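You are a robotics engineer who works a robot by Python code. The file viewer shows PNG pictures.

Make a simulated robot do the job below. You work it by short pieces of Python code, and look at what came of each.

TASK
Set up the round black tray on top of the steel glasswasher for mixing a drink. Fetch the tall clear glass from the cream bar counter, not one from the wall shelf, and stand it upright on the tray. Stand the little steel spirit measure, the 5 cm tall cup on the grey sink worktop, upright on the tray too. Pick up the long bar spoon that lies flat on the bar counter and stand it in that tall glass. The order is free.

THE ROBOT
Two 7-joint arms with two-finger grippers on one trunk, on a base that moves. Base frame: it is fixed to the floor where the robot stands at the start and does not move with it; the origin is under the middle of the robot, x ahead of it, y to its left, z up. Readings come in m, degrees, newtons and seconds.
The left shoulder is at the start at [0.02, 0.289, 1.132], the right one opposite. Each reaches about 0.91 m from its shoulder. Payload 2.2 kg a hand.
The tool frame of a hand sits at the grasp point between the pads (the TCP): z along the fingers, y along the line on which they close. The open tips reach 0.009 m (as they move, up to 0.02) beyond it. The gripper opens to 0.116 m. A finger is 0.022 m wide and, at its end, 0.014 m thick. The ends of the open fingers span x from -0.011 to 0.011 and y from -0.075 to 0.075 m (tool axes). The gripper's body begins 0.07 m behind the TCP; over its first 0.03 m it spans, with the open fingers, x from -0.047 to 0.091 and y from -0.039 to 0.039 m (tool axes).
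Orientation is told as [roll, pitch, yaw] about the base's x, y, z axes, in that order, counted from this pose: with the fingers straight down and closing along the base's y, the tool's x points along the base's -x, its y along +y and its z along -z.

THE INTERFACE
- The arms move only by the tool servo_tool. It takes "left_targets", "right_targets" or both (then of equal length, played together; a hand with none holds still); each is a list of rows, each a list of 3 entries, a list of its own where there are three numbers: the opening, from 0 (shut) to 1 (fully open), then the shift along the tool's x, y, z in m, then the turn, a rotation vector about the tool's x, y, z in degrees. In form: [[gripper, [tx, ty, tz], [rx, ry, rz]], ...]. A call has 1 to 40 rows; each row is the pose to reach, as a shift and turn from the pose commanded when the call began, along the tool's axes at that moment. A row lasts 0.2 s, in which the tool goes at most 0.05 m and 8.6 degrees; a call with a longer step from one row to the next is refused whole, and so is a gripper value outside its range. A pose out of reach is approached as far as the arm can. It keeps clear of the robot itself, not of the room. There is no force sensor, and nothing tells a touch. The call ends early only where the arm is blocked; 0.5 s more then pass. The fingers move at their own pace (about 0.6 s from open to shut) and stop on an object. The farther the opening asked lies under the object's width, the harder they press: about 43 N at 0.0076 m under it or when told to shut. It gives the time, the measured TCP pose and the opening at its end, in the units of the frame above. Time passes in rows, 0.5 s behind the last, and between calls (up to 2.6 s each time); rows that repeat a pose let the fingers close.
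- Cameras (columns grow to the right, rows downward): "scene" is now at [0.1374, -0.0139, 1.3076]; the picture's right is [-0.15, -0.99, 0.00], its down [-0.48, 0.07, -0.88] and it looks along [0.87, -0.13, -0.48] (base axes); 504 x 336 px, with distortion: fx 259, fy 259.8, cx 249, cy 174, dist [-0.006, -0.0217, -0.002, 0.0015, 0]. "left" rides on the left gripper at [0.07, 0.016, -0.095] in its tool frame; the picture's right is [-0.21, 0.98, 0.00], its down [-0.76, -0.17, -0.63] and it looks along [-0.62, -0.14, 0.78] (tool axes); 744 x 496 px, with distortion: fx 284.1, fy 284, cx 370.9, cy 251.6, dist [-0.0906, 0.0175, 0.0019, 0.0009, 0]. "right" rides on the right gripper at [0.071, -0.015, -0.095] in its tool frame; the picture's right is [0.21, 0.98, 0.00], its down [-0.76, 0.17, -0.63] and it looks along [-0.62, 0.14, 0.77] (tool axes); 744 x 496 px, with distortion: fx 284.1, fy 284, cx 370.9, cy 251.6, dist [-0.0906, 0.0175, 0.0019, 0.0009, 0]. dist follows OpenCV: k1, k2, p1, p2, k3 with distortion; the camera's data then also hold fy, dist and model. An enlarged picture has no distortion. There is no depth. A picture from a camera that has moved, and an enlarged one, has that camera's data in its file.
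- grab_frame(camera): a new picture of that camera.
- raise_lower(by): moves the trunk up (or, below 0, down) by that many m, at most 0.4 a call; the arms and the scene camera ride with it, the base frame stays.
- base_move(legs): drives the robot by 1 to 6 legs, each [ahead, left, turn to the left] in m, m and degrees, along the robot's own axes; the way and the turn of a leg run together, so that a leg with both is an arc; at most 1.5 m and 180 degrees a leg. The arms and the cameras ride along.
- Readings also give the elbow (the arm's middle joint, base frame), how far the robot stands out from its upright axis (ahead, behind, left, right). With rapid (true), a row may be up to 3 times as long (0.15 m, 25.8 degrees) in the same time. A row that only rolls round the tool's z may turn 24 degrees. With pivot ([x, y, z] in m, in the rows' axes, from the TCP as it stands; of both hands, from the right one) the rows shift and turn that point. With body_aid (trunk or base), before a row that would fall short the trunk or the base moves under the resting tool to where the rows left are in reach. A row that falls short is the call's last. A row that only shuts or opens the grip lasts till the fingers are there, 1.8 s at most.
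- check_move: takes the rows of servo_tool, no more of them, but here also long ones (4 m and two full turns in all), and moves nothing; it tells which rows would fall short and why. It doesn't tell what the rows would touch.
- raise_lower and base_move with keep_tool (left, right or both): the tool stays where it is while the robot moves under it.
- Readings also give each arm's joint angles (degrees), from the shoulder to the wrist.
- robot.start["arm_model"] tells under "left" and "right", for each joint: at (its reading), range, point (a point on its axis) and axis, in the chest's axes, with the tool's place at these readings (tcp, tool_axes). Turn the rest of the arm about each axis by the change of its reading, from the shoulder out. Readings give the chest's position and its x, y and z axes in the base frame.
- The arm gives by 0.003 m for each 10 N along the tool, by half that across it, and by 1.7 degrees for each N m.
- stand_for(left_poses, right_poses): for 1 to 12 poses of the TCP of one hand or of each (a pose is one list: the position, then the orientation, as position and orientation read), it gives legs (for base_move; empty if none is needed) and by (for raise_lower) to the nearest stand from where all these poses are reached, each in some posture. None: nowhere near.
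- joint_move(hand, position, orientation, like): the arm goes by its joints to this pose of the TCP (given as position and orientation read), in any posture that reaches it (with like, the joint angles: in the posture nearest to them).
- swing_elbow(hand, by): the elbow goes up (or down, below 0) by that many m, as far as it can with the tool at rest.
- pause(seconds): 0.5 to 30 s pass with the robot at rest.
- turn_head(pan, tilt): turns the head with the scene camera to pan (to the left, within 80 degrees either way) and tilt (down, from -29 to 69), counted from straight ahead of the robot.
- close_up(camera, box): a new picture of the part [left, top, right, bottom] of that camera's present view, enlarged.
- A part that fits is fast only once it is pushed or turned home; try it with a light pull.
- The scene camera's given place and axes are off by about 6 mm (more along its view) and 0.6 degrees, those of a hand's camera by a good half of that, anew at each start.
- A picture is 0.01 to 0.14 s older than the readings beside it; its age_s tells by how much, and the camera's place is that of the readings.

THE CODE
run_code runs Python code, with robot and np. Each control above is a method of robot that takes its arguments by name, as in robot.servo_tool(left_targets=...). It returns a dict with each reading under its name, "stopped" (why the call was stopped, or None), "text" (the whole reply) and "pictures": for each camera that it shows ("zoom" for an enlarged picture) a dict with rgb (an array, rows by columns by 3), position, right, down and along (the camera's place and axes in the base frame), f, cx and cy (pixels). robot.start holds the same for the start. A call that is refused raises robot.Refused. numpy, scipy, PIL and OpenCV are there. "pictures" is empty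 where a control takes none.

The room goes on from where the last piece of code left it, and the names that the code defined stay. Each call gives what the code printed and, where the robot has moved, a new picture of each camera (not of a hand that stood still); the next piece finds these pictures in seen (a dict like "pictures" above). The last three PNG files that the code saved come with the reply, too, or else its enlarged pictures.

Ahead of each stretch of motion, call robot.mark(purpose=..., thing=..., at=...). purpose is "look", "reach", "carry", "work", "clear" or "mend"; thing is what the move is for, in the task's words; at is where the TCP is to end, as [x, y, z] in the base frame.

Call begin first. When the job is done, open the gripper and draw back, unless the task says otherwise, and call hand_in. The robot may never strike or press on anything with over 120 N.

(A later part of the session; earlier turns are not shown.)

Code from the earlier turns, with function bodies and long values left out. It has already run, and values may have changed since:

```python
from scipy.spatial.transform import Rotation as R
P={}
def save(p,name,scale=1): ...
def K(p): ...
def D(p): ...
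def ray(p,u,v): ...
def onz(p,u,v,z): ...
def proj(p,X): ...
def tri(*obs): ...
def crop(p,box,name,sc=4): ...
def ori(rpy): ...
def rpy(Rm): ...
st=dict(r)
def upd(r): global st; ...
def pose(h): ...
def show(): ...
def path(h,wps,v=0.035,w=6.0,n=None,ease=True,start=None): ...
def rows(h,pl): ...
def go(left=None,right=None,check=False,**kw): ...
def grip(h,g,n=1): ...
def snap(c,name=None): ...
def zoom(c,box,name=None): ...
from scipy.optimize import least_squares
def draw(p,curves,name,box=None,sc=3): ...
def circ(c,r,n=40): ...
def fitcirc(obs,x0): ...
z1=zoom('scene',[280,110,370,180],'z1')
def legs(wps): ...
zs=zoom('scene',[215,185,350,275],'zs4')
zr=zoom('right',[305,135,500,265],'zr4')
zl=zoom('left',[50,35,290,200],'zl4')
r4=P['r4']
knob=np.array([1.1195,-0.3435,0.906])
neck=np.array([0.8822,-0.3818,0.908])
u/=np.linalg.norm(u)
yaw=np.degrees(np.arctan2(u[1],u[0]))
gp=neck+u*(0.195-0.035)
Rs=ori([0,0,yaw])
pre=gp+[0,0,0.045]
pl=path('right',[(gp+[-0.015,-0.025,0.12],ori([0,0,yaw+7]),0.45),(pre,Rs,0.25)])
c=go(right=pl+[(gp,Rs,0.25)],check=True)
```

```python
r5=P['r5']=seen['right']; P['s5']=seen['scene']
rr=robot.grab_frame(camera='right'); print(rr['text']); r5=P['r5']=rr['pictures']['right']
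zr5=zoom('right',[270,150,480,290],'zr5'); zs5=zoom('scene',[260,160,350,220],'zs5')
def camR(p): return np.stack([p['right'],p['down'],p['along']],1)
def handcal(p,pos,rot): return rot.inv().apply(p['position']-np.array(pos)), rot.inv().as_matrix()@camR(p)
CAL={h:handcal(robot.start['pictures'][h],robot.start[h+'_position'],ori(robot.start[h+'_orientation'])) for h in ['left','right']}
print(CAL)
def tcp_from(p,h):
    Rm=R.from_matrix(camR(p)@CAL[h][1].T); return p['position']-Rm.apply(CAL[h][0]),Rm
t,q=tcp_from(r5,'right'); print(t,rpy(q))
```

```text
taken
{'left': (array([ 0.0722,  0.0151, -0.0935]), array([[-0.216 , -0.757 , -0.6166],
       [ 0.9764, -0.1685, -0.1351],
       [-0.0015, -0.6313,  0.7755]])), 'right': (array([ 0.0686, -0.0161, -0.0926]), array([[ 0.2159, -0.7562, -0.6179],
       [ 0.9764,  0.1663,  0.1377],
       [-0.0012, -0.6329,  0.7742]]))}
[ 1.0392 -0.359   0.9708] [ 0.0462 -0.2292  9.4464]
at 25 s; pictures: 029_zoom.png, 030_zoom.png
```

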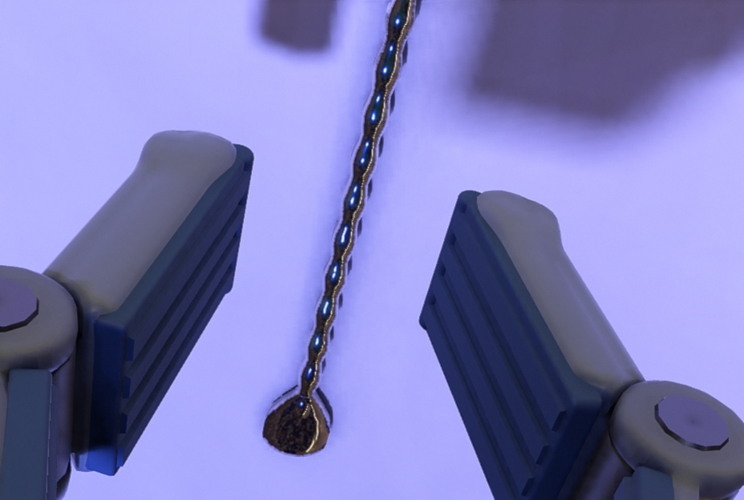

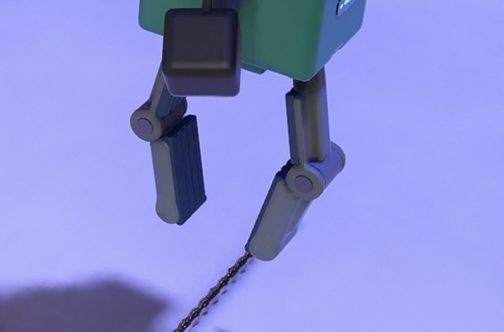

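```python
CAL['right']=(np.array([0.071,-0.015,-0.095]),CAL['right'][1]); CAL['left']=(np.array([0.07,0.016,-0.095]),CAL['left'][1])
t,q=tcp_from(r5,'right'); print('tcp',t)
print('knob',tri((zr,72,447),(zr5,296,426)),tri((zl,465.5,468),(zr5,296,426)),tri((zr,72,447),(zr5,296,426),(zl,465.5,468),(z1,175,113)))
print('knobneck',tri((zr,92,437),(zr5,308,390)))
def toolray(p,uv,t,q):
    o,d=ray(p,*uv); return q.inv().apply(o-t),q.inv().apply(d)
pts=[(253,150),(232,290),(461,193),(420,323)]
sg=[(1,-1),(-1,-1),(1,1),(-1,1)]
def f(x):
    o=[]
    for uv,(a,b) in zip(pts,sg):
        O,d=toolray(zr5,uv,t,q); X=np.array([x[0]+a*x[3],x[1]+b*0.0137,x[2]]); o+=list(np.cross(X-O,d))
    return o
s=least_squares(f,[0,0,0.02,0.011]); print('tips',s.x,np.abs(s.fun).max())
for uv in [(403,5),(355,200),(310,380)]: print(onz(zr5,*uv,0.906), q.inv().apply(onz(zr5,*uv,0.906)-t))
print(onz(r5,423,2,0.907),q.inv().apply(onz(r5,423,2,0.907)-t))
# seam line on the counter, seen in both right views
def plane(p,a,b):
    o,d1=ray(p,*a);_,d2=ray(p,*b);n=np.cross(d1,d2);n/=np.linalg.norm(n);return n,n@o
def hit(p,uv,pl):
    o,d=ray(p,*uv);return o+d*(pl[1]-pl[0]@o)/(pl[0]@d)
pl1=plane(zr,(417,0),(600,499)); pl2=plane(zl,(0,101),(737,333))
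print('seam',[hit(r5,uv,pl) for uv in [(592,0),(743,124)] for pl in (pl1,pl2)])
```

```text
tcp [ 1.0418 -0.3596  0.9684]
knob (array([ 1.1216, -0.3414,  0.9004]), [0.0008782722758876016, 0.000878272275887598]) (array([ 1.1153, -0.3422,  0.9089]), [0.0024845793533984674, 0.0024845793533986977]) (array([ 1.1191, -0.342 ,  0.9077]), [0.0026506236705637213, 0.00402242255448774, 0.0013721603384106089, 0.004823789109667972])
knobneck (array([ 1.1102, -0.3426,  0.9009]), [0.0011039154837355488, 0.0011039154837356692])
tips [ 0.0007 -0.0014  0.0184  0.0109] 0.0001561080897145466
[ 1.0226 -0.3586  0.906 ] [0.0191 0.0041 0.0623]
[ 1.0583 -0.3525  0.906 ] [-0.0172  0.0042  0.0625]
[ 1.1019 -0.3453  0.906 ] [-0.0614  0.0042  0.0626]
[ 0.9553 -0.3694  0.907 ] [0.0872 0.0045 0.0611]
seam [array([ 0.922 , -0.2982,  0.9003]), array([ 0.9226, -0.2992,  0.9023]), array([ 0.9252, -0.1706,  0.9015]), array([ 0.9255, -0.1717,  0.9023])]
at 25 s; pictures: none, as the robot has not moved
```

```python
p,q=pose('right')
tg=p+q.apply([0,0.0056,0])+[0,0,-0.0489]
robot.mark(purpose='reach',thing='long bar spoon',at=tg.tolist())
go(right=path('right',[(tg,Rs,0.2)],v=0.016)); print(tg,st['right_position'],st['right_orientation'],st['right_finger_gap'])
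zs6=zoom('scene',[265,180,340,230],'zs6'); zr6=zoom('right',[270,150,480,290],'zr6')
```

```text
[ 1.0403 -0.3537  0.92  ] [1.0399, -0.3535, 0.9217] [-0.2, 0.3, 9.0] 0.022
at 27 s; pictures: scene, right, 032_zoom.png, 033_zoom.png
```

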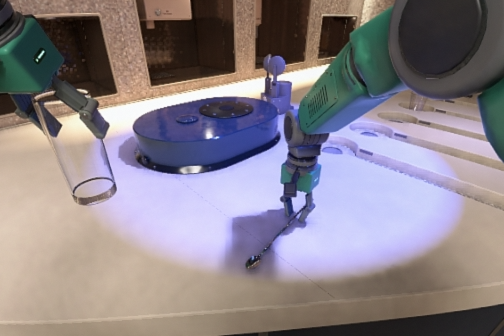

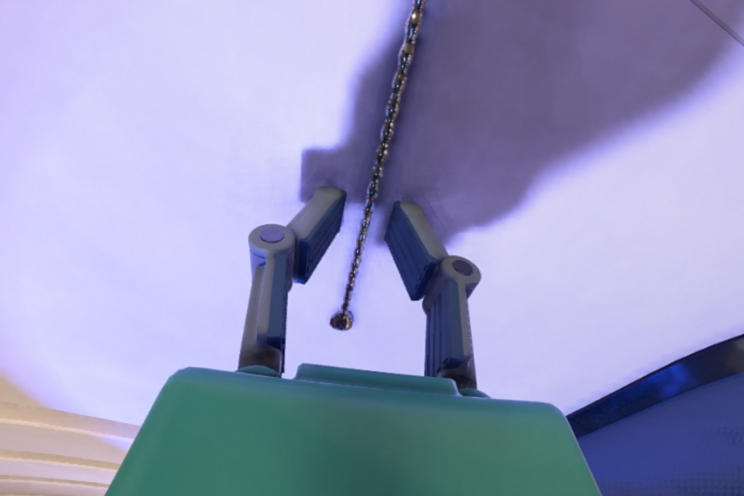

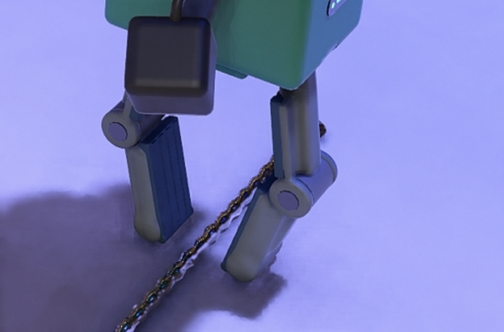

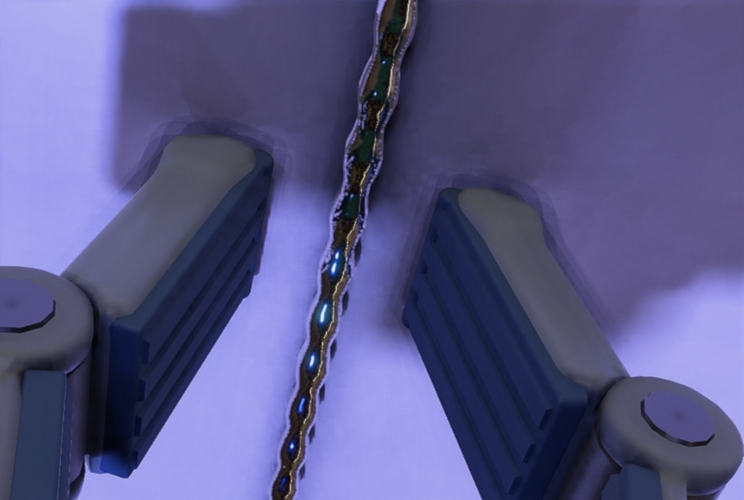

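```python
r6=P['r6']=seen['right']
zk=zoom('right',[280,280,404,363],'zk')
t6,q6=tcp_from(r6,'right'); print(t6)
X,e=tri((zr5,296,426),(r6,342,321)); print(X,e,q6.inv().apply(X-t6))
pl3=plane(r5,(592,0),(743,124)); print([hit(r6,uv,pl) for uv in [(691,0),(743,43)] for pl in (pl1,pl2,pl3)])
# shaft from the scene zoom against the hand view
pls=plane(zr6,(397,2),(284,495))
for uv in [(125,326),(200,242),(250,187)]:
    X=hit(zs6,uv,pls); print(X)
print('fingertips by scene', tri((zs6,164,242),(zr6,444,192)), tri((zs6,222,268),(zr6,272,155)))
```

```text
[ 1.0395 -0.3532  0.9201]
[ 1.122  -0.3412  0.8988] [0.0004331615552935366, 0.00043316155529364846] [-0.0834 -0.0007  0.0208]
[array([ 0.9223, -0.2864,  0.9001]), array([ 0.9231, -0.2879,  0.902 ]), array([ 0.9218, -0.2856,  0.8991]), array([ 0.923 , -0.2583,  0.9008]), array([ 0.9236, -0.2598,  0.9022]), array([ 0.923 , -0.2584,  0.9009])]
[ 0.9673 -0.3701  0.929 ]
[ 1.0188 -0.3612  0.9284]
[ 1.0575 -0.3545  0.9273]
fingertips by scene (array([ 1.0153, -0.3507,  0.9241]), [0.0013670319888826467, 0.0013670319888822596]) (array([ 1.0204, -0.3698,  0.9211]), [0.00024394992863939886, 0.00024394992863958735])
at 27 s; pictures: 035_zoom.png
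```

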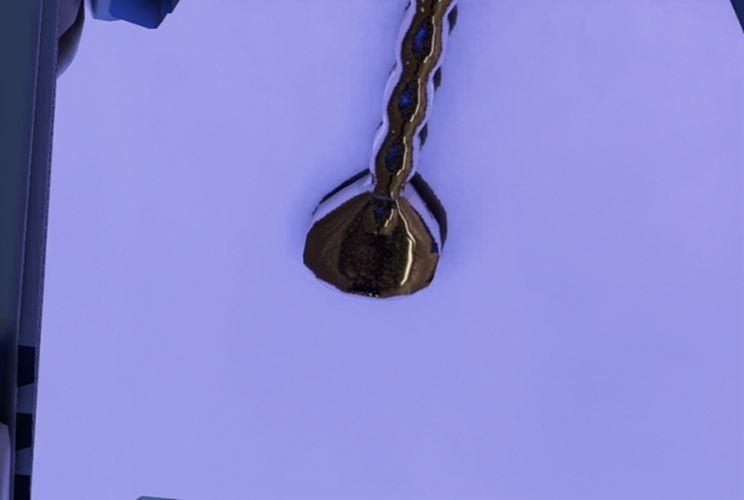

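```python
grip('right',0.0,2); print(st['right_position'],st['right_orientation'],st['right_finger_gap'])
zs7=zoom('scene',[265,180,340,230],'zs7')
```

```text
[1.0384, -0.3526, 0.9197] [-0.3, 0.3, 9.0] 0.0022
at 28 s; pictures: scene, right, 037_zoom.png
```

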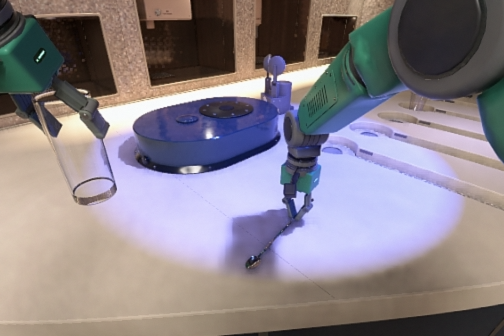

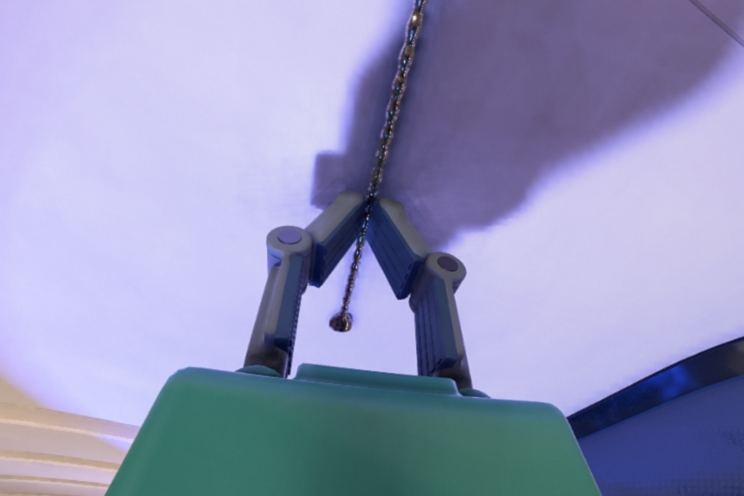

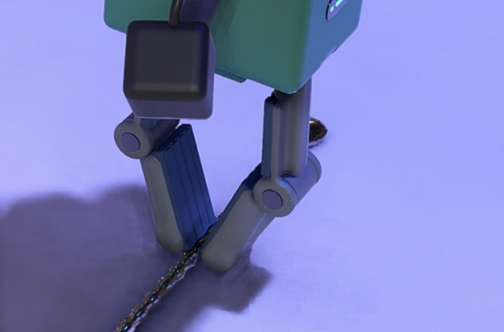

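```python
def rob(pl):
    x,y,h=st['robot x, y, heading']; return R.from_euler('z',h,degrees=True).apply(pl)+[x,y,0]
def head(): return st['robot x, y, heading'][2]
SP_GRASP=pose('right')
p,q=pose('right'); car=rob([0.50,-0.20,1.15])
robot.mark(purpose='carry',thing='long bar spoon',at=car.tolist())
pl=path('right',[(p+[0,0,0.05],q,0),(p+[-0.01,-0.03,0.14],ori([0,-8,18]),0),(car,ori([0,-30,head()]),0)],v=0.025,w=5)
go(right=pl); show()
```

```text
time_s 31.3
left_position [0.6766, -0.2266, 1.1978]
left_orientation [-0.2, -29.9, 40.1]
left_finger_gap 0.0591
left_joint angles [170.0, 23.1, 31.9, 114.7, -46.1, -45.9, 40.1]
left_elbow [0.275, -0.3705, 1.4634]
right_position [1.0019, -0.4592, 1.1482]
right_orientation [0.2, -30.0, 50.3]
right_finger_gap 0.0
right_joint angles [170.0, 4.3, 18.1, 114.6, -29.5, -30.7, 37.5]
right_elbow [0.8379, -0.8244, 1.4833]
robot x, y, heading [0.5291, -0.7163, 50.4]
stands out [0.52, 0.313, 0.494, 0.368]
chest position [0.5322, -0.714, 1.1308]
trunk travel left (down, up) [-0.275, 0.215]
head pan, tilt [-4.9, 30.0]
at 31 s; pictures: scene, right
```

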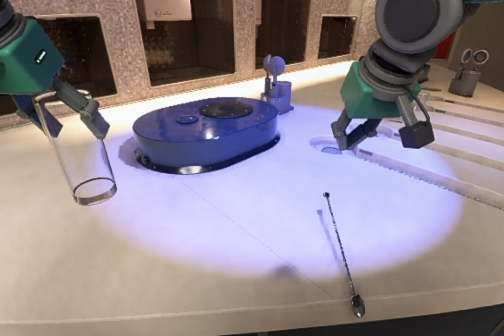

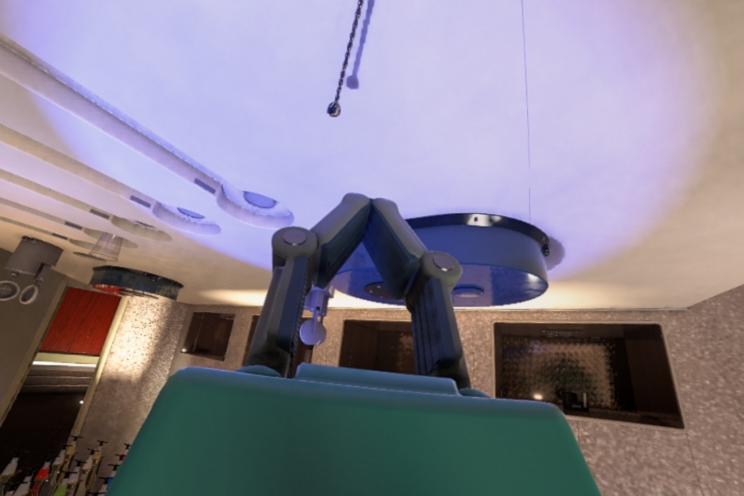

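```python
P['s8'],P['r8']=seen['scene'],seen['right']
s9=snap('scene','s9'); r9=snap('right','r9'); l9=snap('left','l9')
save(s9,'a',2); save(r9,'b'); save(l9,'c')
```

```text
at 32 s; pictures: a.png, b.png, c.png
```

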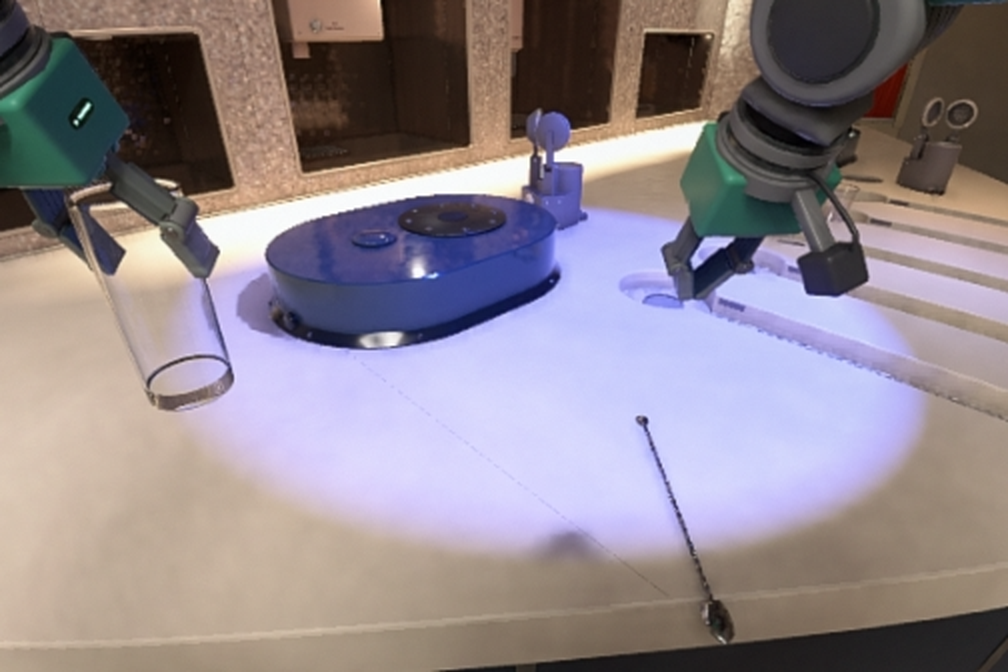

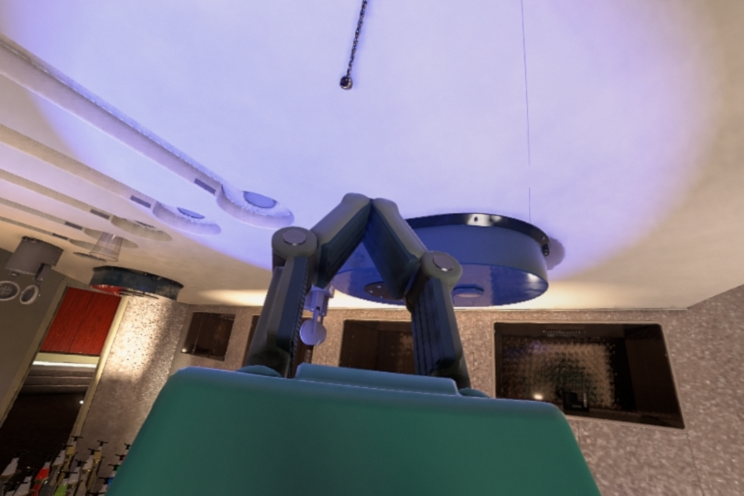

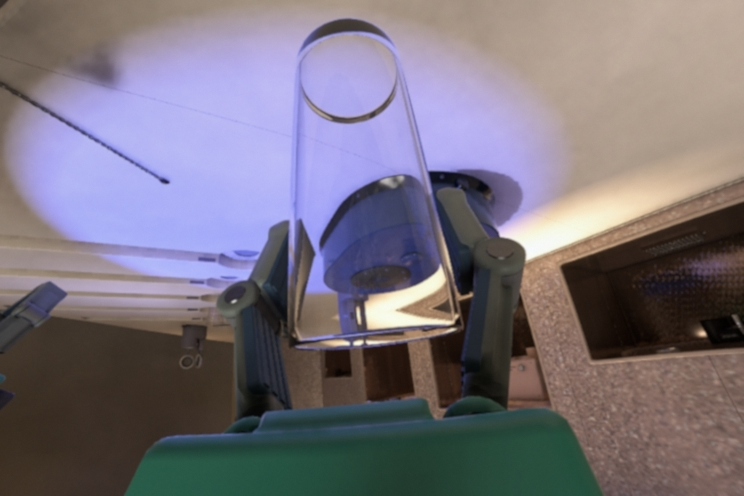

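```python
def torob(X):
    x,y,h=st['robot x, y, heading']; return R.from_euler('z',-h,degrees=True).apply(np.array(X)-[x,y,0])
k,e=tri((r9,346,82),(l9,165,181)); print(k,e,torob(k))
for uv in [(321,210),(354,300),(363,321)]: X=onz(s9,*uv,0.912); print(X,torob(X))
print('falling knob',tri((P['r8'],334,109),(P['s8'],326.5,195)), tri((r9,346,82),(s9,321,210)))
zs9=zoom('scene',[280,195,420,330],'zs9'); zf=zoom('right',[270,170,480,310],'zf'); zf2=zoom('scene',[320,105,410,165],'zf2')
```

```text
[ 1.1049 -0.3864  0.9063] [0.0027723184490350866, 0.0027723184490349283] [ 0.6212 -0.2334  0.9063]
[ 1.1029 -0.3806  0.912 ] [ 0.6244 -0.2282  0.912 ]
[ 0.9329 -0.5499  0.912 ] [ 0.3856 -0.205   0.912 ]
[ 0.9091 -0.5765  0.912 ] [ 0.3499 -0.2037  0.912 ]
falling knob (array([ 1.1074, -0.3893,  0.9542]), [0.00446183548492366, 0.004461835484923659]) (array([ 1.1007, -0.3863,  0.9116]), [0.00503128506713691, 0.005031285067136962])
at 32 s; pictures: 044_zoom.png, 045_zoom.png, 046_zoom.png
```

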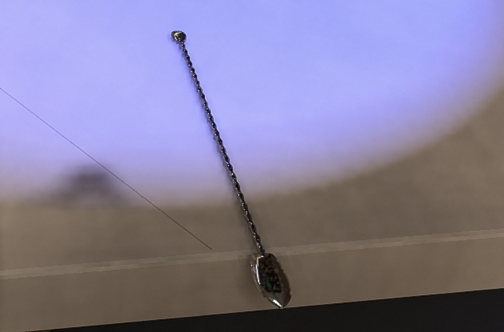

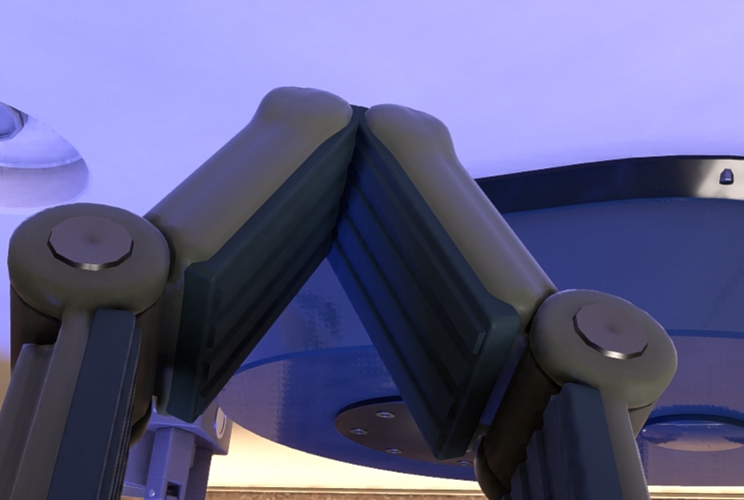

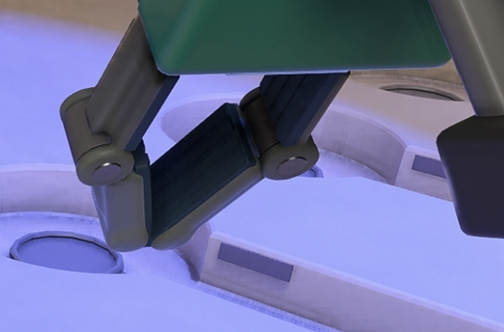

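```python
import os
print(sorted(os.listdir('.')))
t9,q9=tcp_from(r9,'right')
def intool(p,uv,t,q,x=None,y=None,z=None):
    O,d=toolray(p,uv,t,q)
    for i,v in enumerate((x,y,z)):
        if v is not None: return O+d*(v-O[i])/d[i]
print('closed near',intool(zf,(358,108),t9,q9,x=0.0116),'far',intool(zf,(330,250),t9,q9,x=-0.0102))
print('closed base near L',intool(zf,(213,287),t9,q9,x=0.0116),'R',intool(zf,(490,322),t9,q9,x=0.0116))
print('closed base far L',intool(zf,(197,420),t9,q9,x=-0.0102),'R',intool(zf,(438,457),t9,q9,x=-0.0102))
print('22mm near',intool(zr6,(272,160),t6,q6,x=0.0116),intool(zr6,(440,194),t6,q6,x=0.0116),'far',intool(zr6,(250,293),t6,q6,x=-0.0102),intool(zr6,(403,320),t6,q6,x=-0.0102))
crop(zs7,(130,170,290,300),'a',6); crop(zs6,(120,160,300,300),'b',6)
```

```text
['.link', '.mark', '.new', '.shown', 'a.png', 'b.png', 'c.png', 'l75.png', 'now.json', 'pics', 'printed.txt']
closed near [ 0.0116 -0.0017  0.0162] far [-0.0102 -0.0008  0.015 ]
closed base near L [ 0.0116 -0.0156 -0.0235] R [ 0.0116  0.0116 -0.0217]
closed base far L [-0.0102 -0.015  -0.0202] R [-0.0102  0.0124 -0.0204]
22mm near [ 0.0116 -0.0128  0.017 ] [0.0116 0.0092 0.0168] far [-0.0102 -0.0124  0.0183] [-0.0102  0.0098  0.0184]
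at 32 s; pictures: a.png, b.png
```

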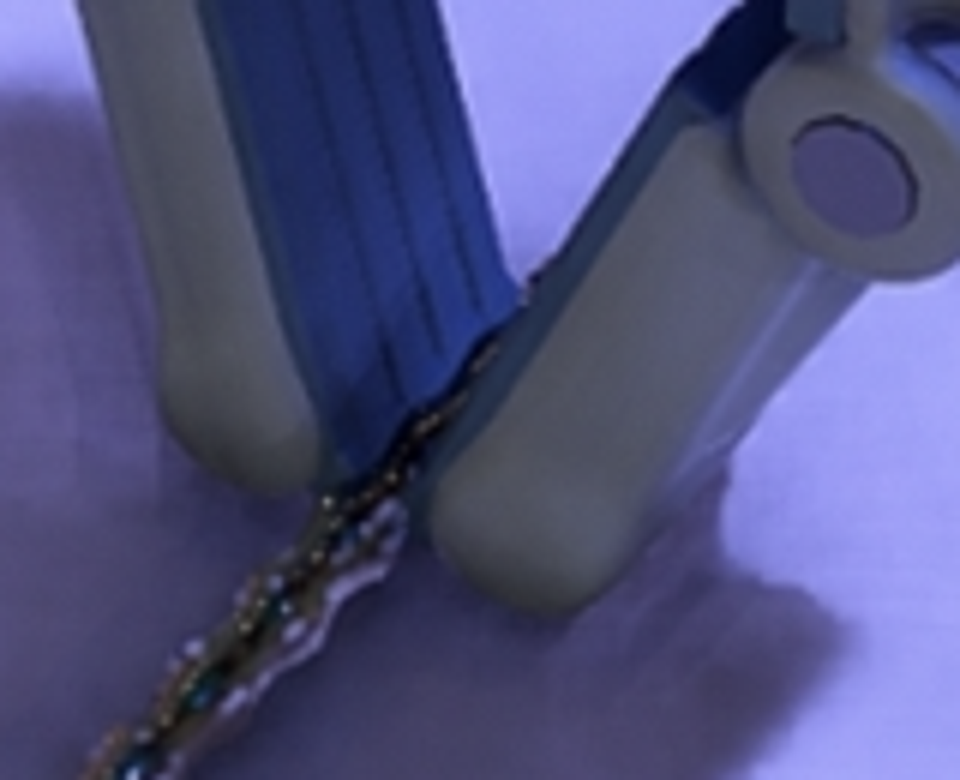

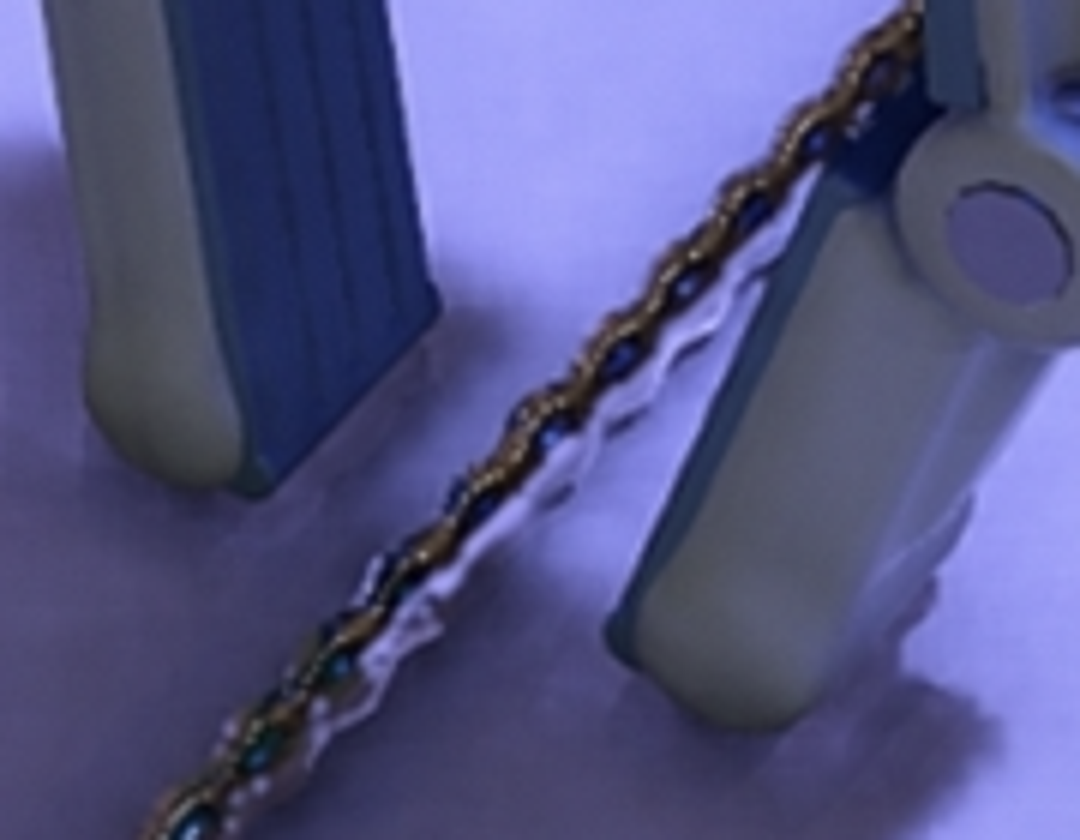

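```python
crop(P['r4'],(125,165,245,305),'a',7); crop(P['r4'],(470,220,590,360),'b',7)
print(os.listdir('pics')[-8:])
for uv in [(5,275),(250,253),(500,236)]: print(torob(onz(zs9,*uv,0.901)))
for uv in [(178,37),(262,255),(280,307)]: print(torob(onz(zs9,*uv,0.904)))
zb=zoom('scene',[325,275,400,330],'zb'); save(zb,'c',2)
```

```text
['013_right.png', '002_zoom.png', '021_left.png', '010_right.png', '001_scene.json', '000_right.json', '008_right.png', '019_scene.png']
[ 0.3921 -0.0309  0.901 ]
[ 0.3935 -0.2045  0.901 ]
[ 0.3909 -0.3906  0.901 ]
[ 0.6327 -0.2317  0.904 ]
[ 0.3895 -0.2107  0.904 ]
[ 0.3534 -0.2063  0.904 ]
at 32 s; pictures: a.png, b.png, c.png
```

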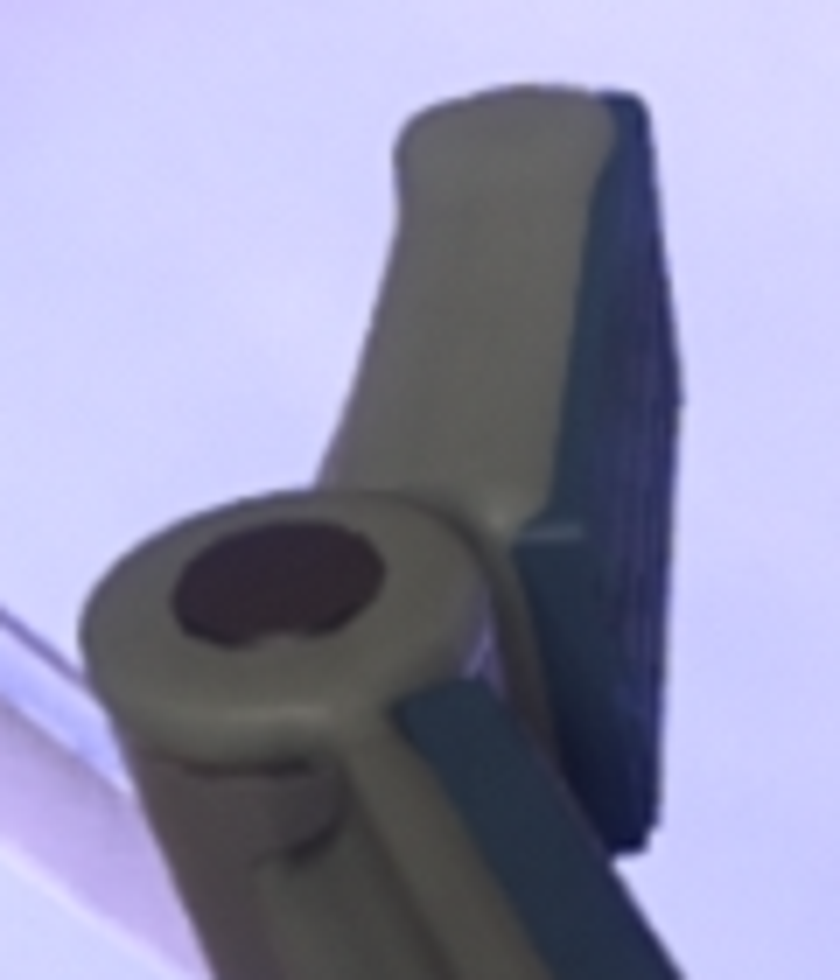

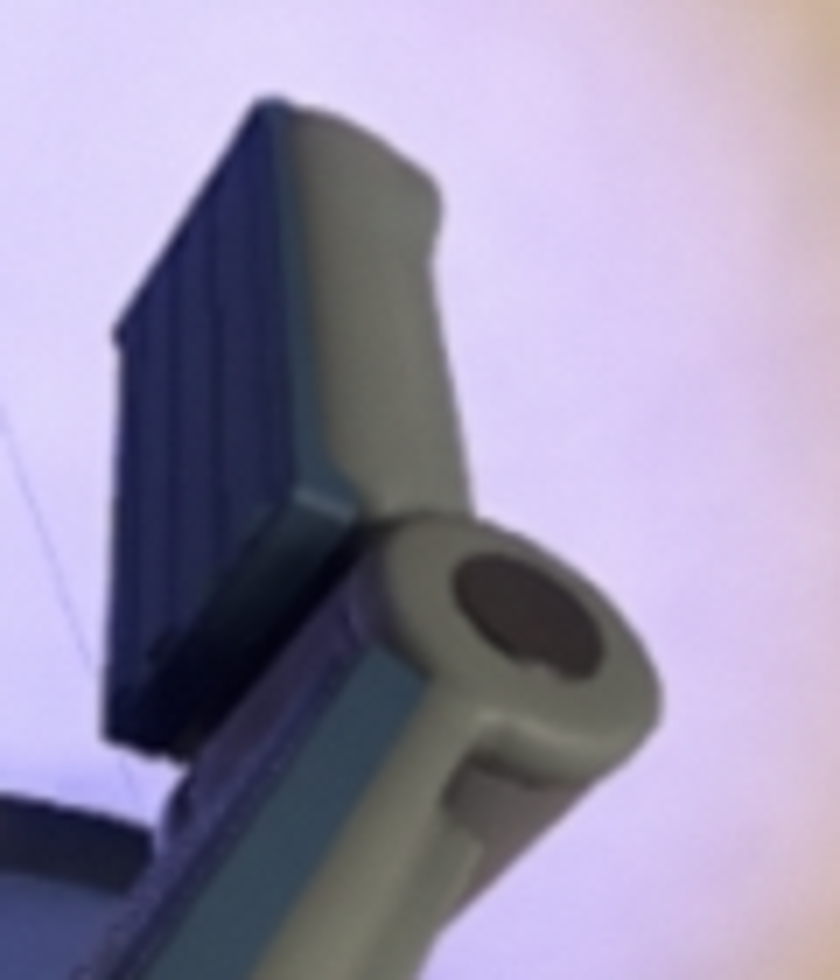

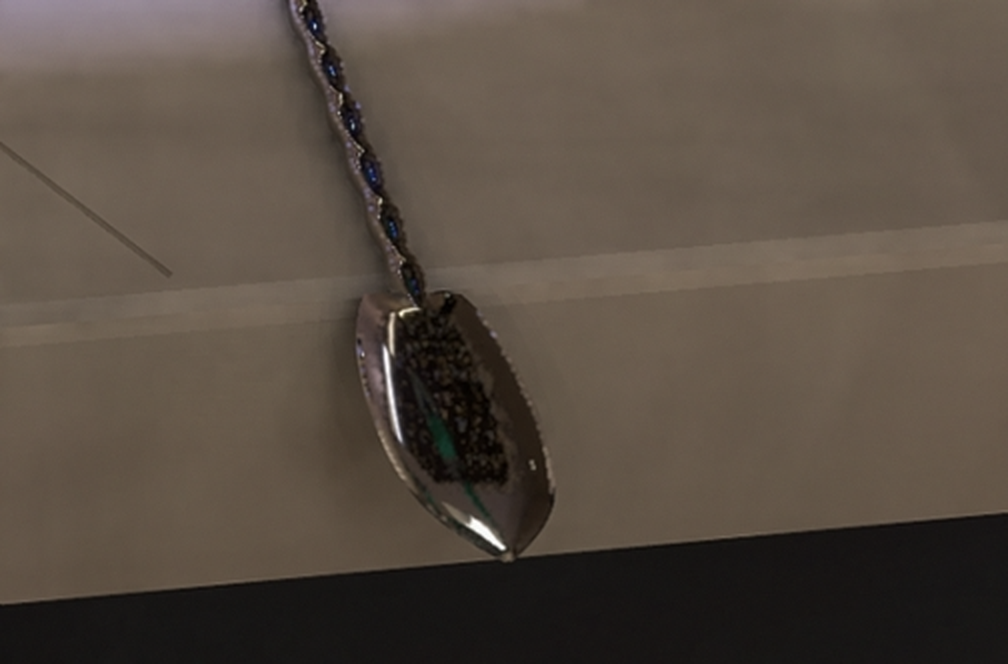

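```python
t4,q4=tcp_from(P['r4'],'right')
def c2(box,sc,uv): return (box[0]+(uv[0]+.5)/sc-.5,box[1]+(uv[1]+.5)/sc-.5)
A=(125,165);B=(470,220)
for n,b,uv,x in [('L tip near',A,(645,100),.0116),('L tip far',A,(683,398),-.0102),('L base near',A,(582,535),.0116),('L base far',A,(657,835),-.0102),('R tip near',B,(258,100),.0116),('R tip far',B,(114,335),-.0102),('R base near',B,(297,490),.0116),('R base far',B,(104,735),-.0102),('L knuckle',A,(278,583),.0135),('R knuckle',B,(528,617),.0135)]:
    print(n,intool(P['r4'],c2(b,7,uv),t4,q4,x=x))
print('closed knuckles',intool(zf,(90,243),t9,q9,x=.0135),intool(zf,(611,330),t9,q9,x=.0135))
print('closed outline',[intool(zf,uv,t9,q9,x=0.009) for uv in [(350,103),(325,90),(290,87),(265,97),(255,115),(375,105),(410,107),(443,122),(453,145)]])
print('27 outline',[intool(zr5,uv,t,q,x=0.009) if 0 else intool(zr5,uv,*tcp_from(r5,'right'),x=0.009) for uv in [(245,147),(200,131),(160,131),(146,145),(470,190),(500,190),(545,207),(558,220)]])
print(open('pics/000_right.json').read())
```

```text
L tip near [ 0.0116 -0.0653  0.0091]
L tip far [-0.0102 -0.0657  0.0103]
L base near [ 0.0116 -0.0522 -0.0287]
L base far [-0.0102 -0.0526 -0.026 ]
R tip near [0.0116 0.062  0.0092]
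R tip far [-0.0102  0.0628  0.0098]
R base near [ 0.0116  0.0488 -0.0282]
R base far [-0.0102  0.0496 -0.0271]
L knuckle [ 0.0135 -0.0606 -0.0365]
R knuckle [ 0.0135  0.0566 -0.0366]
closed knuckles [ 0.0135 -0.0272 -0.0225] [ 0.0135  0.0234 -0.0221]
closed outline [array([ 0.009 , -0.0022,  0.022 ]), array([ 0.009 , -0.0056,  0.0242]), array([ 0.009 , -0.0103,  0.0232]), array([ 0.009 , -0.0134,  0.0192]), array([ 0.009 , -0.0143,  0.0141]), array([0.009 , 0.0012, 0.0228]), array([0.009 , 0.0061, 0.0242]), array([0.009 , 0.0106, 0.0218]), array([0.009 , 0.0115, 0.0162])]
27 outline [array([ 0.009 , -0.0164,  0.024 ]), array([ 0.009 , -0.0227,  0.026 ]), array([ 0.009 , -0.0276,  0.0238]), array([ 0.009 , -0.0287,  0.0194]), array([0.009 , 0.0147, 0.0245]), array([0.009 , 0.0192, 0.0262]), array([0.009 , 0.0254, 0.0239]), array([0.009 , 0.0268, 0.0209])]
{"position": [0.3662, -0.2016, 1.2584], "right": [-0.2159, 0.9764, -0.0001], "down": [0.7573, 0.1674, 0.6313], "along": [0.6165, 0.1363, -0.7755], "f": 284.1, "cx": 370.9, "cy": 251.6, "fy": 284.0, "dist": [-0.0906, 0.0175, 0.0019, 0.0009, 0], "model": "radial", "age_s": 0.028}
at 32 s; pictures: none, as the robot has not moved
```

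```python
AM=robot.start['arm_model']
def fk(h,q,chest=None):
    m=AM[h]; Rm=np.eye(3); tr=np.zeros(3); pts=[]
    for i in range(7):
        a=np.array(m['axis'][i]);a/=np.linalg.norm(a); p=np.array(m['point'][i]); pts.append(Rm@p+tr)
        Ri=R.from_rotvec(a*np.radians(q[i]-m['at'][i])).as_matrix()
        tr=Rm@(p-Ri@p)+tr; Rm=Rm@Ri
    tcp=Rm@np.array(m['tcp'])+tr; A=Rm@np.array(m['tool_axes']).T
    if chest is None: chest=(np.array(st['chest position']),np.array(st['chest axes']).T)
    c,C=chest
    return c+C@tcp,R.from_matrix(C@A),c+np.array(pts)@C.T
for h in ['left','right']:
    p,q,pts=fk(h,st[h+'_joint angles']); print(p,rpy(q),st[h+'_position'],pts[3],st[h+'_elbow'])
def ik(h,p,q,q0,chest=None):
    lo,hi=np.array(AM[h]['range']).T; q0=np.clip(q0,lo+.01,hi-.01)
    def f(x):
        P_,Q_,_=fk(h,x,chest); return np.r_[(P_-p)*100,(q.inv()*Q_).as_rotvec()*30,(x-q0)*0.002]
    s=least_squares(f,q0,bounds=(lo,hi)); return s.x,np.linalg.norm(s.fun[:6])
for uv in [(310,143),(327,153),(360,157),(504,211),(430,183)]: print('slot',torob(onz(s9,*uv,0.901)))
for uv in [(140,165),(190,174),(250,158),(279,140)]: print('blue thing',torob(onz(s9,*uv,0.901)))
H=head()
def rori(r_,p_,y_): return ori([r_,p_,y_+head()])
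for dx,dz in [(0,0),(0,0.15),(-0.15,0)]:
    ch=(np.array(st['chest position'])+R.from_euler('z',H,degrees=True).apply([dx,0,dz]),np.array(st['chest axes']).T)
    qq=np.array(st['right_joint angles']); print(dx,dz)
    for pos,o in [((0.371,-0.208,0.917),(0,0,-5)),((0.45,-0.15,0.925),(0,0,-70)),((0.517,-0.1,0.925),(0,0,-135)),((0.45,-0.2,1.0),(0,0,-45)),((0.4,-0.22,0.98),(0,-20,20)),((0.345,-0.272,0.912),(0,-60,45)),((0.4,-0.22,1.08),(0,-15,45)),((0.52,-0.1,1.19),(0,30,45))]:
        qq,e=ik('right',rob(pos),rori(*o),qq,ch); print(pos,o,qq.round(0),round(e,2))
```

```text
[ 0.6756 -0.231   1.2001] [ -0.2471 -29.9758  39.9832] [0.6766, -0.2266, 1.1978] [ 0.2768 -0.37    1.4632] [0.275, -0.3705, 1.4634]
[ 0.9999 -0.4609  1.151 ] [  0.2815 -30.208   50.1591] [1.0019, -0.4592, 1.1482] [ 0.8373 -0.8257  1.485 ] [0.8379, -0.8244, 1.4833]
slot [ 1.0527 -0.3283  0.901 ]
slot [ 0.9589 -0.3635  0.901 ]
slot [ 0.9173 -0.4679  0.901 ]
slot [ 0.5881 -0.7008  0.901 ]
slot [ 0.7334 -0.5973  0.901 ]
blue thing [0.9219 0.2861 0.901 ]
blue thing [0.8482 0.1138 0.901 ]
blue thing [ 0.9428 -0.0825  0.901 ]
blue thing [ 1.0929 -0.2129  0.901 ]
0 0
(0.371, -0.208, 0.917) (0, 0, -5) [148.   1.  16. 129. -26. -23.  42.] 0.0
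(0.45, -0.15, 0.925) (0, 0, -70) [144. -12.  13. 110.   4. -32.  85.] 0.0
(0.517, -0.1, 0.925) (0, 0, -135) [137. -23.   7.  92.  17. -43. 143.] 0.0
(0.45, -0.2, 1.0) (0, 0, -45) [150.   6.  19. 112. -21. -43.  75.] 0.0
(0.4, -0.22, 0.98) (0, -20, 20) [159.   9.  14. 136. -59. -10.  45.] 0.0
(0.345, -0.272, 0.912) (0, -60, 45) [139.  36. -16. 144. -70.  50. -21.] 1.92
(0.4, -0.22, 1.08) (0, -15, 45) [167.  23.  21. 126. -29. -39. -10.] 0.0
(0.52, -0.1, 1.19) (0, 30, 45) [ 135.  -23.    5.   44.   -1. -115.  -29.] 0.18
0 0.15
(0.371, -0.208, 0.917) (0, 0, -5) [125. -10.   8. 122. -25.  -2.  43.] 0.0
(0.45, -0.15, 0.925) (0, 0, -70) [123. -17.   8. 105.   7. -17.  82.] 0.0
(0.517, -0.1, 0.925) (0, 0, -135) [118. -23.   5.  87.  13. -30. 147.] 0.0
(0.45, -0.2, 1.0) (0, 0, -45) [132.   1.  16. 112. -31. -24.  83.] 0.0
(0.4, -0.22, 0.98) (0, -20, 20) [135. -21.  -2. 134. -41.  28.  37.] 0.0
(0.345, -0.272, 0.912) (0, -60, 45) [ 99.  10. -15. 131. -56.  88. -19.] 0.0
(0.4, -0.22, 1.08) (0, -15, 45) [150.  11.  12. 132. -34. -10.  -8.] 0.0
(0.52, -0.1, 1.19) (0, 30, 45) [128. -15.  23.  60. -18. -96. -14.] 0.0
-0.15 0
(0.371, -0.208, 0.917) (0, 0, -5) [134.   5.  18.  98. -25. -41.  33.] 0.0
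(0.45, -0.15, 0.925) (0, 0, -70) [126. -10.  10.  74.  -3. -51.  85.] 0.0
(0.517, -0.1, 0.925) (0, 0, -135) [112. -18.  -1.  43.   8. -68. 148.] 0.0
(0.45, -0.2, 1.0) (0, 0, -45) [131.   4.  21.  76. -21. -60.  67.] 0.0
(0.4, -0.22, 0.98) (0, -20, 20) [140.  19.  24. 107. -54. -30.  29.] 0.0
(0.345, -0.272, 0.912) (0, -60, 45) [133.  45.   8. 124. -65.  26. -14.] 0.0
(0.4, -0.22, 1.08) (0, -15, 45) [145.  23.  31.  96. -35. -51. -13.] 0.0
(0.52, -0.1, 1.19) (0, 30, 45) [ 119.  -21.   -7.   18.   -0. -115.  -34.] 9.33
at 32 s; pictures: none, as the robot has not moved
```

```python
bw=rob([0.371,-0.210,0.917]); Rb=rori(0,0,-5)
robot.mark(purpose='mend',thing='long bar spoon',at=bw.tolist())
pl=path('right',[(bw+[0,0,0.045],Rb,0.42)])
go(right=pl); show()
zr10=zoom('right',[250,60,490,220],'zr10'); zs10=zoom('scene',[320,250,440,330],'zs10')
```

```text
time_s 34.5
left_position [0.6765, -0.2263, 1.1978]
left_orientation [-0.2, -29.9, 40.1]
left_finger_gap 0.0591
left_joint angles [170.0, 23.2, 31.9, 114.6, -46.0, -46.1, 40.1]
left_elbow [0.275, -0.3705, 1.4634]
right_position [0.928, -0.564, 0.961]
right_orientation [0.0, -0.2, 45.0]
right_finger_gap 0.0473
right_joint angles [154.9, 4.6, 17.5, 129.1, -23.5, -29.6, 40.0]
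right_elbow [0.8941, -0.761, 1.4453]
robot x, y, heading [0.529, -0.7162, 50.4]
stands out [0.498, 0.313, 0.495, 0.372]
chest position [0.5323, -0.7138, 1.1308]
trunk travel left (down, up) [-0.275, 0.215]
head pan, tilt [-4.9, 30.0]
at 34 s; pictures: scene, right, 049_zoom.png, 050_zoom.png
```

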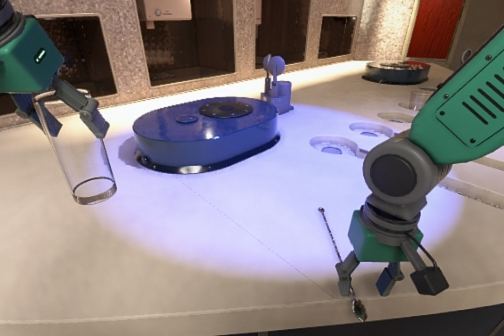

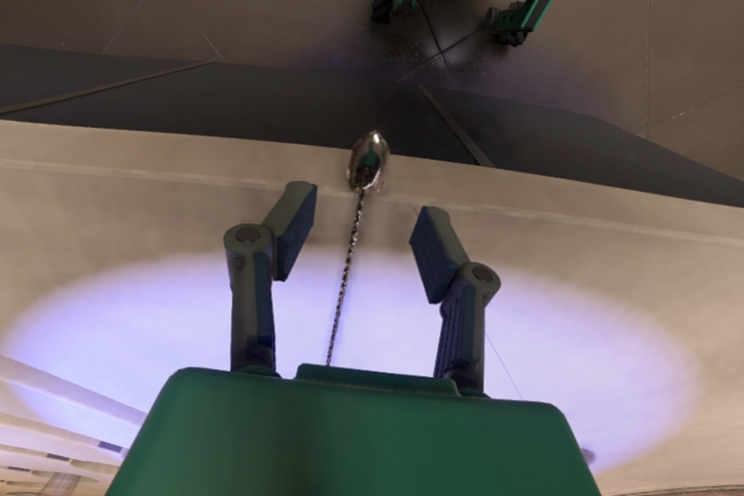

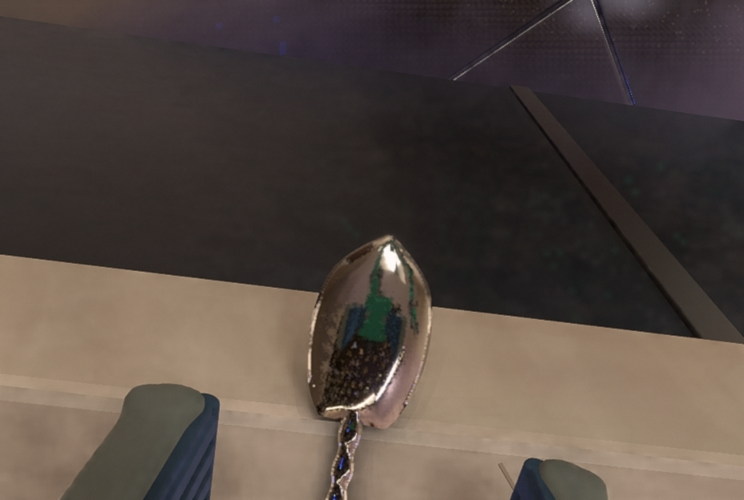

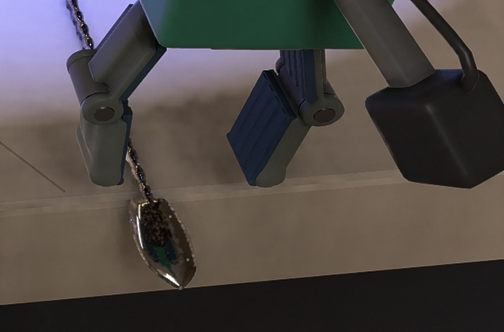

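```python
r10=P['r10']=seen['right']; P['s10']=seen['scene']
zr11=zoom('right',[310,115,434,215],'zr11'); zs11=zoom('scene',[322,283,392,330],'zs11'); save(zs11,'b',1.5); save(zr11,'a')
```

```text
at 34 s; pictures: b.png, a.png
```

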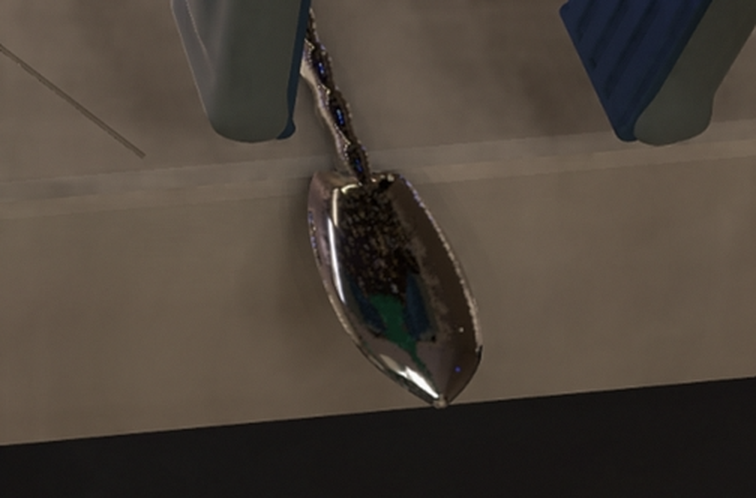

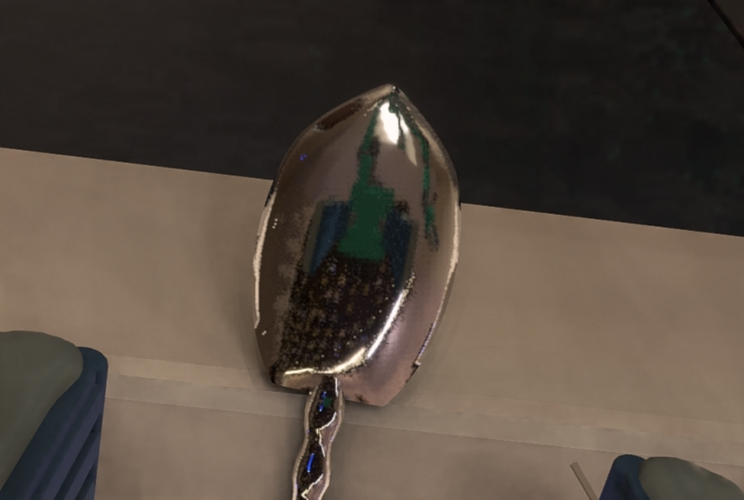

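```python
t10,q10=tcp_from(r10,'right'); print(torob(t10))
def T(n,a,b):
    X,e=tri((zs11,a[0]/1.5,a[1]/1.5),(zr11,*b)); print(n,torob(X),np.round(e[0],4),'tool',q10.inv().apply(X-t10)); return X
T('seam end',(145,156),(573,463)); T('tip',(441,405),(393,86)); T('neck',(364,183),(327,378)); T('cornerL',(317,172),(383,405)); T('cornerR',(398,175),(272,385)); T('padR',(622,138),(105,358)); T('padL',(293,133),(617,458))
print('by plane z')
for n,uv,z in [('seam end',(573,463),0.9005),('tip',(393,86),0.907),('neck',(327,378),0.9035),('cL',(383,405),0.905),('cR',(272,385),0.905),('wL',(460,245),0.907),('wR',(262,215),0.907),('edge1',(110,385),0.9005),('edge2',(740,462),0.9005),('edge lo',(740,440),0.897)]:
    X=onz(zr11,*uv,z); print(n,torob(X),q10.inv().apply(X-t10))
print('knob',torob(onz(r9,346,82,0.9035)),torob(onz(r10,329,365,0.9035)))
```

```text
[ 0.3714 -0.2122  0.9606]
seam end [ 0.395  -0.1802  0.8964] 0.0055 tool [-0.0203  0.034   0.0642]
tip [ 0.3479 -0.2097  0.9019] 0.0057 tool [0.0238 0.0002 0.0586]
neck [ 0.3856 -0.2142  0.8985] 0.0057 tool [-0.0142 -0.0007  0.0621]
cornerL [ 0.3881 -0.2069  0.899 ] 0.0055 tool [-0.0159  0.0068  0.0616]
cornerR [ 0.3879 -0.2213  0.897 ] 0.0054 tool [-0.017  -0.0075  0.0636]
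padR [ 0.3649 -0.2365  0.9388] 0.0052 tool [ 0.0043 -0.0248  0.0218]
padL [ 0.3698 -0.1863  0.9386] 0.0053 tool [0.004  0.0256 0.022 ]
by plane z
seam end [ 0.3864 -0.1825  0.9005] [-0.012   0.031   0.0601]
tip [ 0.3411 -0.2124  0.907 ] [ 0.0303 -0.003   0.0535]
neck [ 0.3768 -0.2155  0.9035] [-0.0055 -0.0029  0.0571]
cL [ 0.3788 -0.2084  0.905 ] [-0.0068  0.0044  0.0556]
cR [ 0.3777 -0.2221  0.905 ] [-0.0071 -0.0093  0.0556]
wL [ 0.357  -0.2027  0.907 ] [0.0155 0.0081 0.0536]
wR [ 0.3563 -0.2248  0.907 ] [ 0.014  -0.014   0.0536]
edge1 [ 0.3826 -0.2422  0.9005] [-0.0137 -0.0289  0.0601]
edge2 [ 0.3836 -0.161   0.9005] [-0.0072  0.0521  0.0601]
edge lo [ 0.3823 -0.1606  0.897 ] [-0.0058  0.0523  0.0636]
knob [ 0.6199 -0.2335  0.9035] [ 0.5818 -0.2296  0.9035]
at 34 s; pictures: none, as the robot has not moved
```

```python
p,q=pose('right')
tg=p+q.apply([0.011,-0.001,0])+[0,0,0.9145-0.9606]
robot.mark(purpose='mend',thing='long bar spoon',at=tg.tolist())
pl=path('right',[(tg,Rb,0.36)],v=0.016)
go(right=pl); grip('right',0.13,2); print(torob(st['right_position']),st['right_orientation'],st['right_finger_gap'])
zr12=zoom('right',[270,130,480,280],'zr12'); zs12=zoom('scene',[315,262,420,335],'zs12')
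```

```text
[ 0.3574 -0.2093  0.9176] [-0.1, 0.2, 45.6] 0.0224
at 37 s; pictures: scene, right, 056_zoom.png, 057_zoom.png
```

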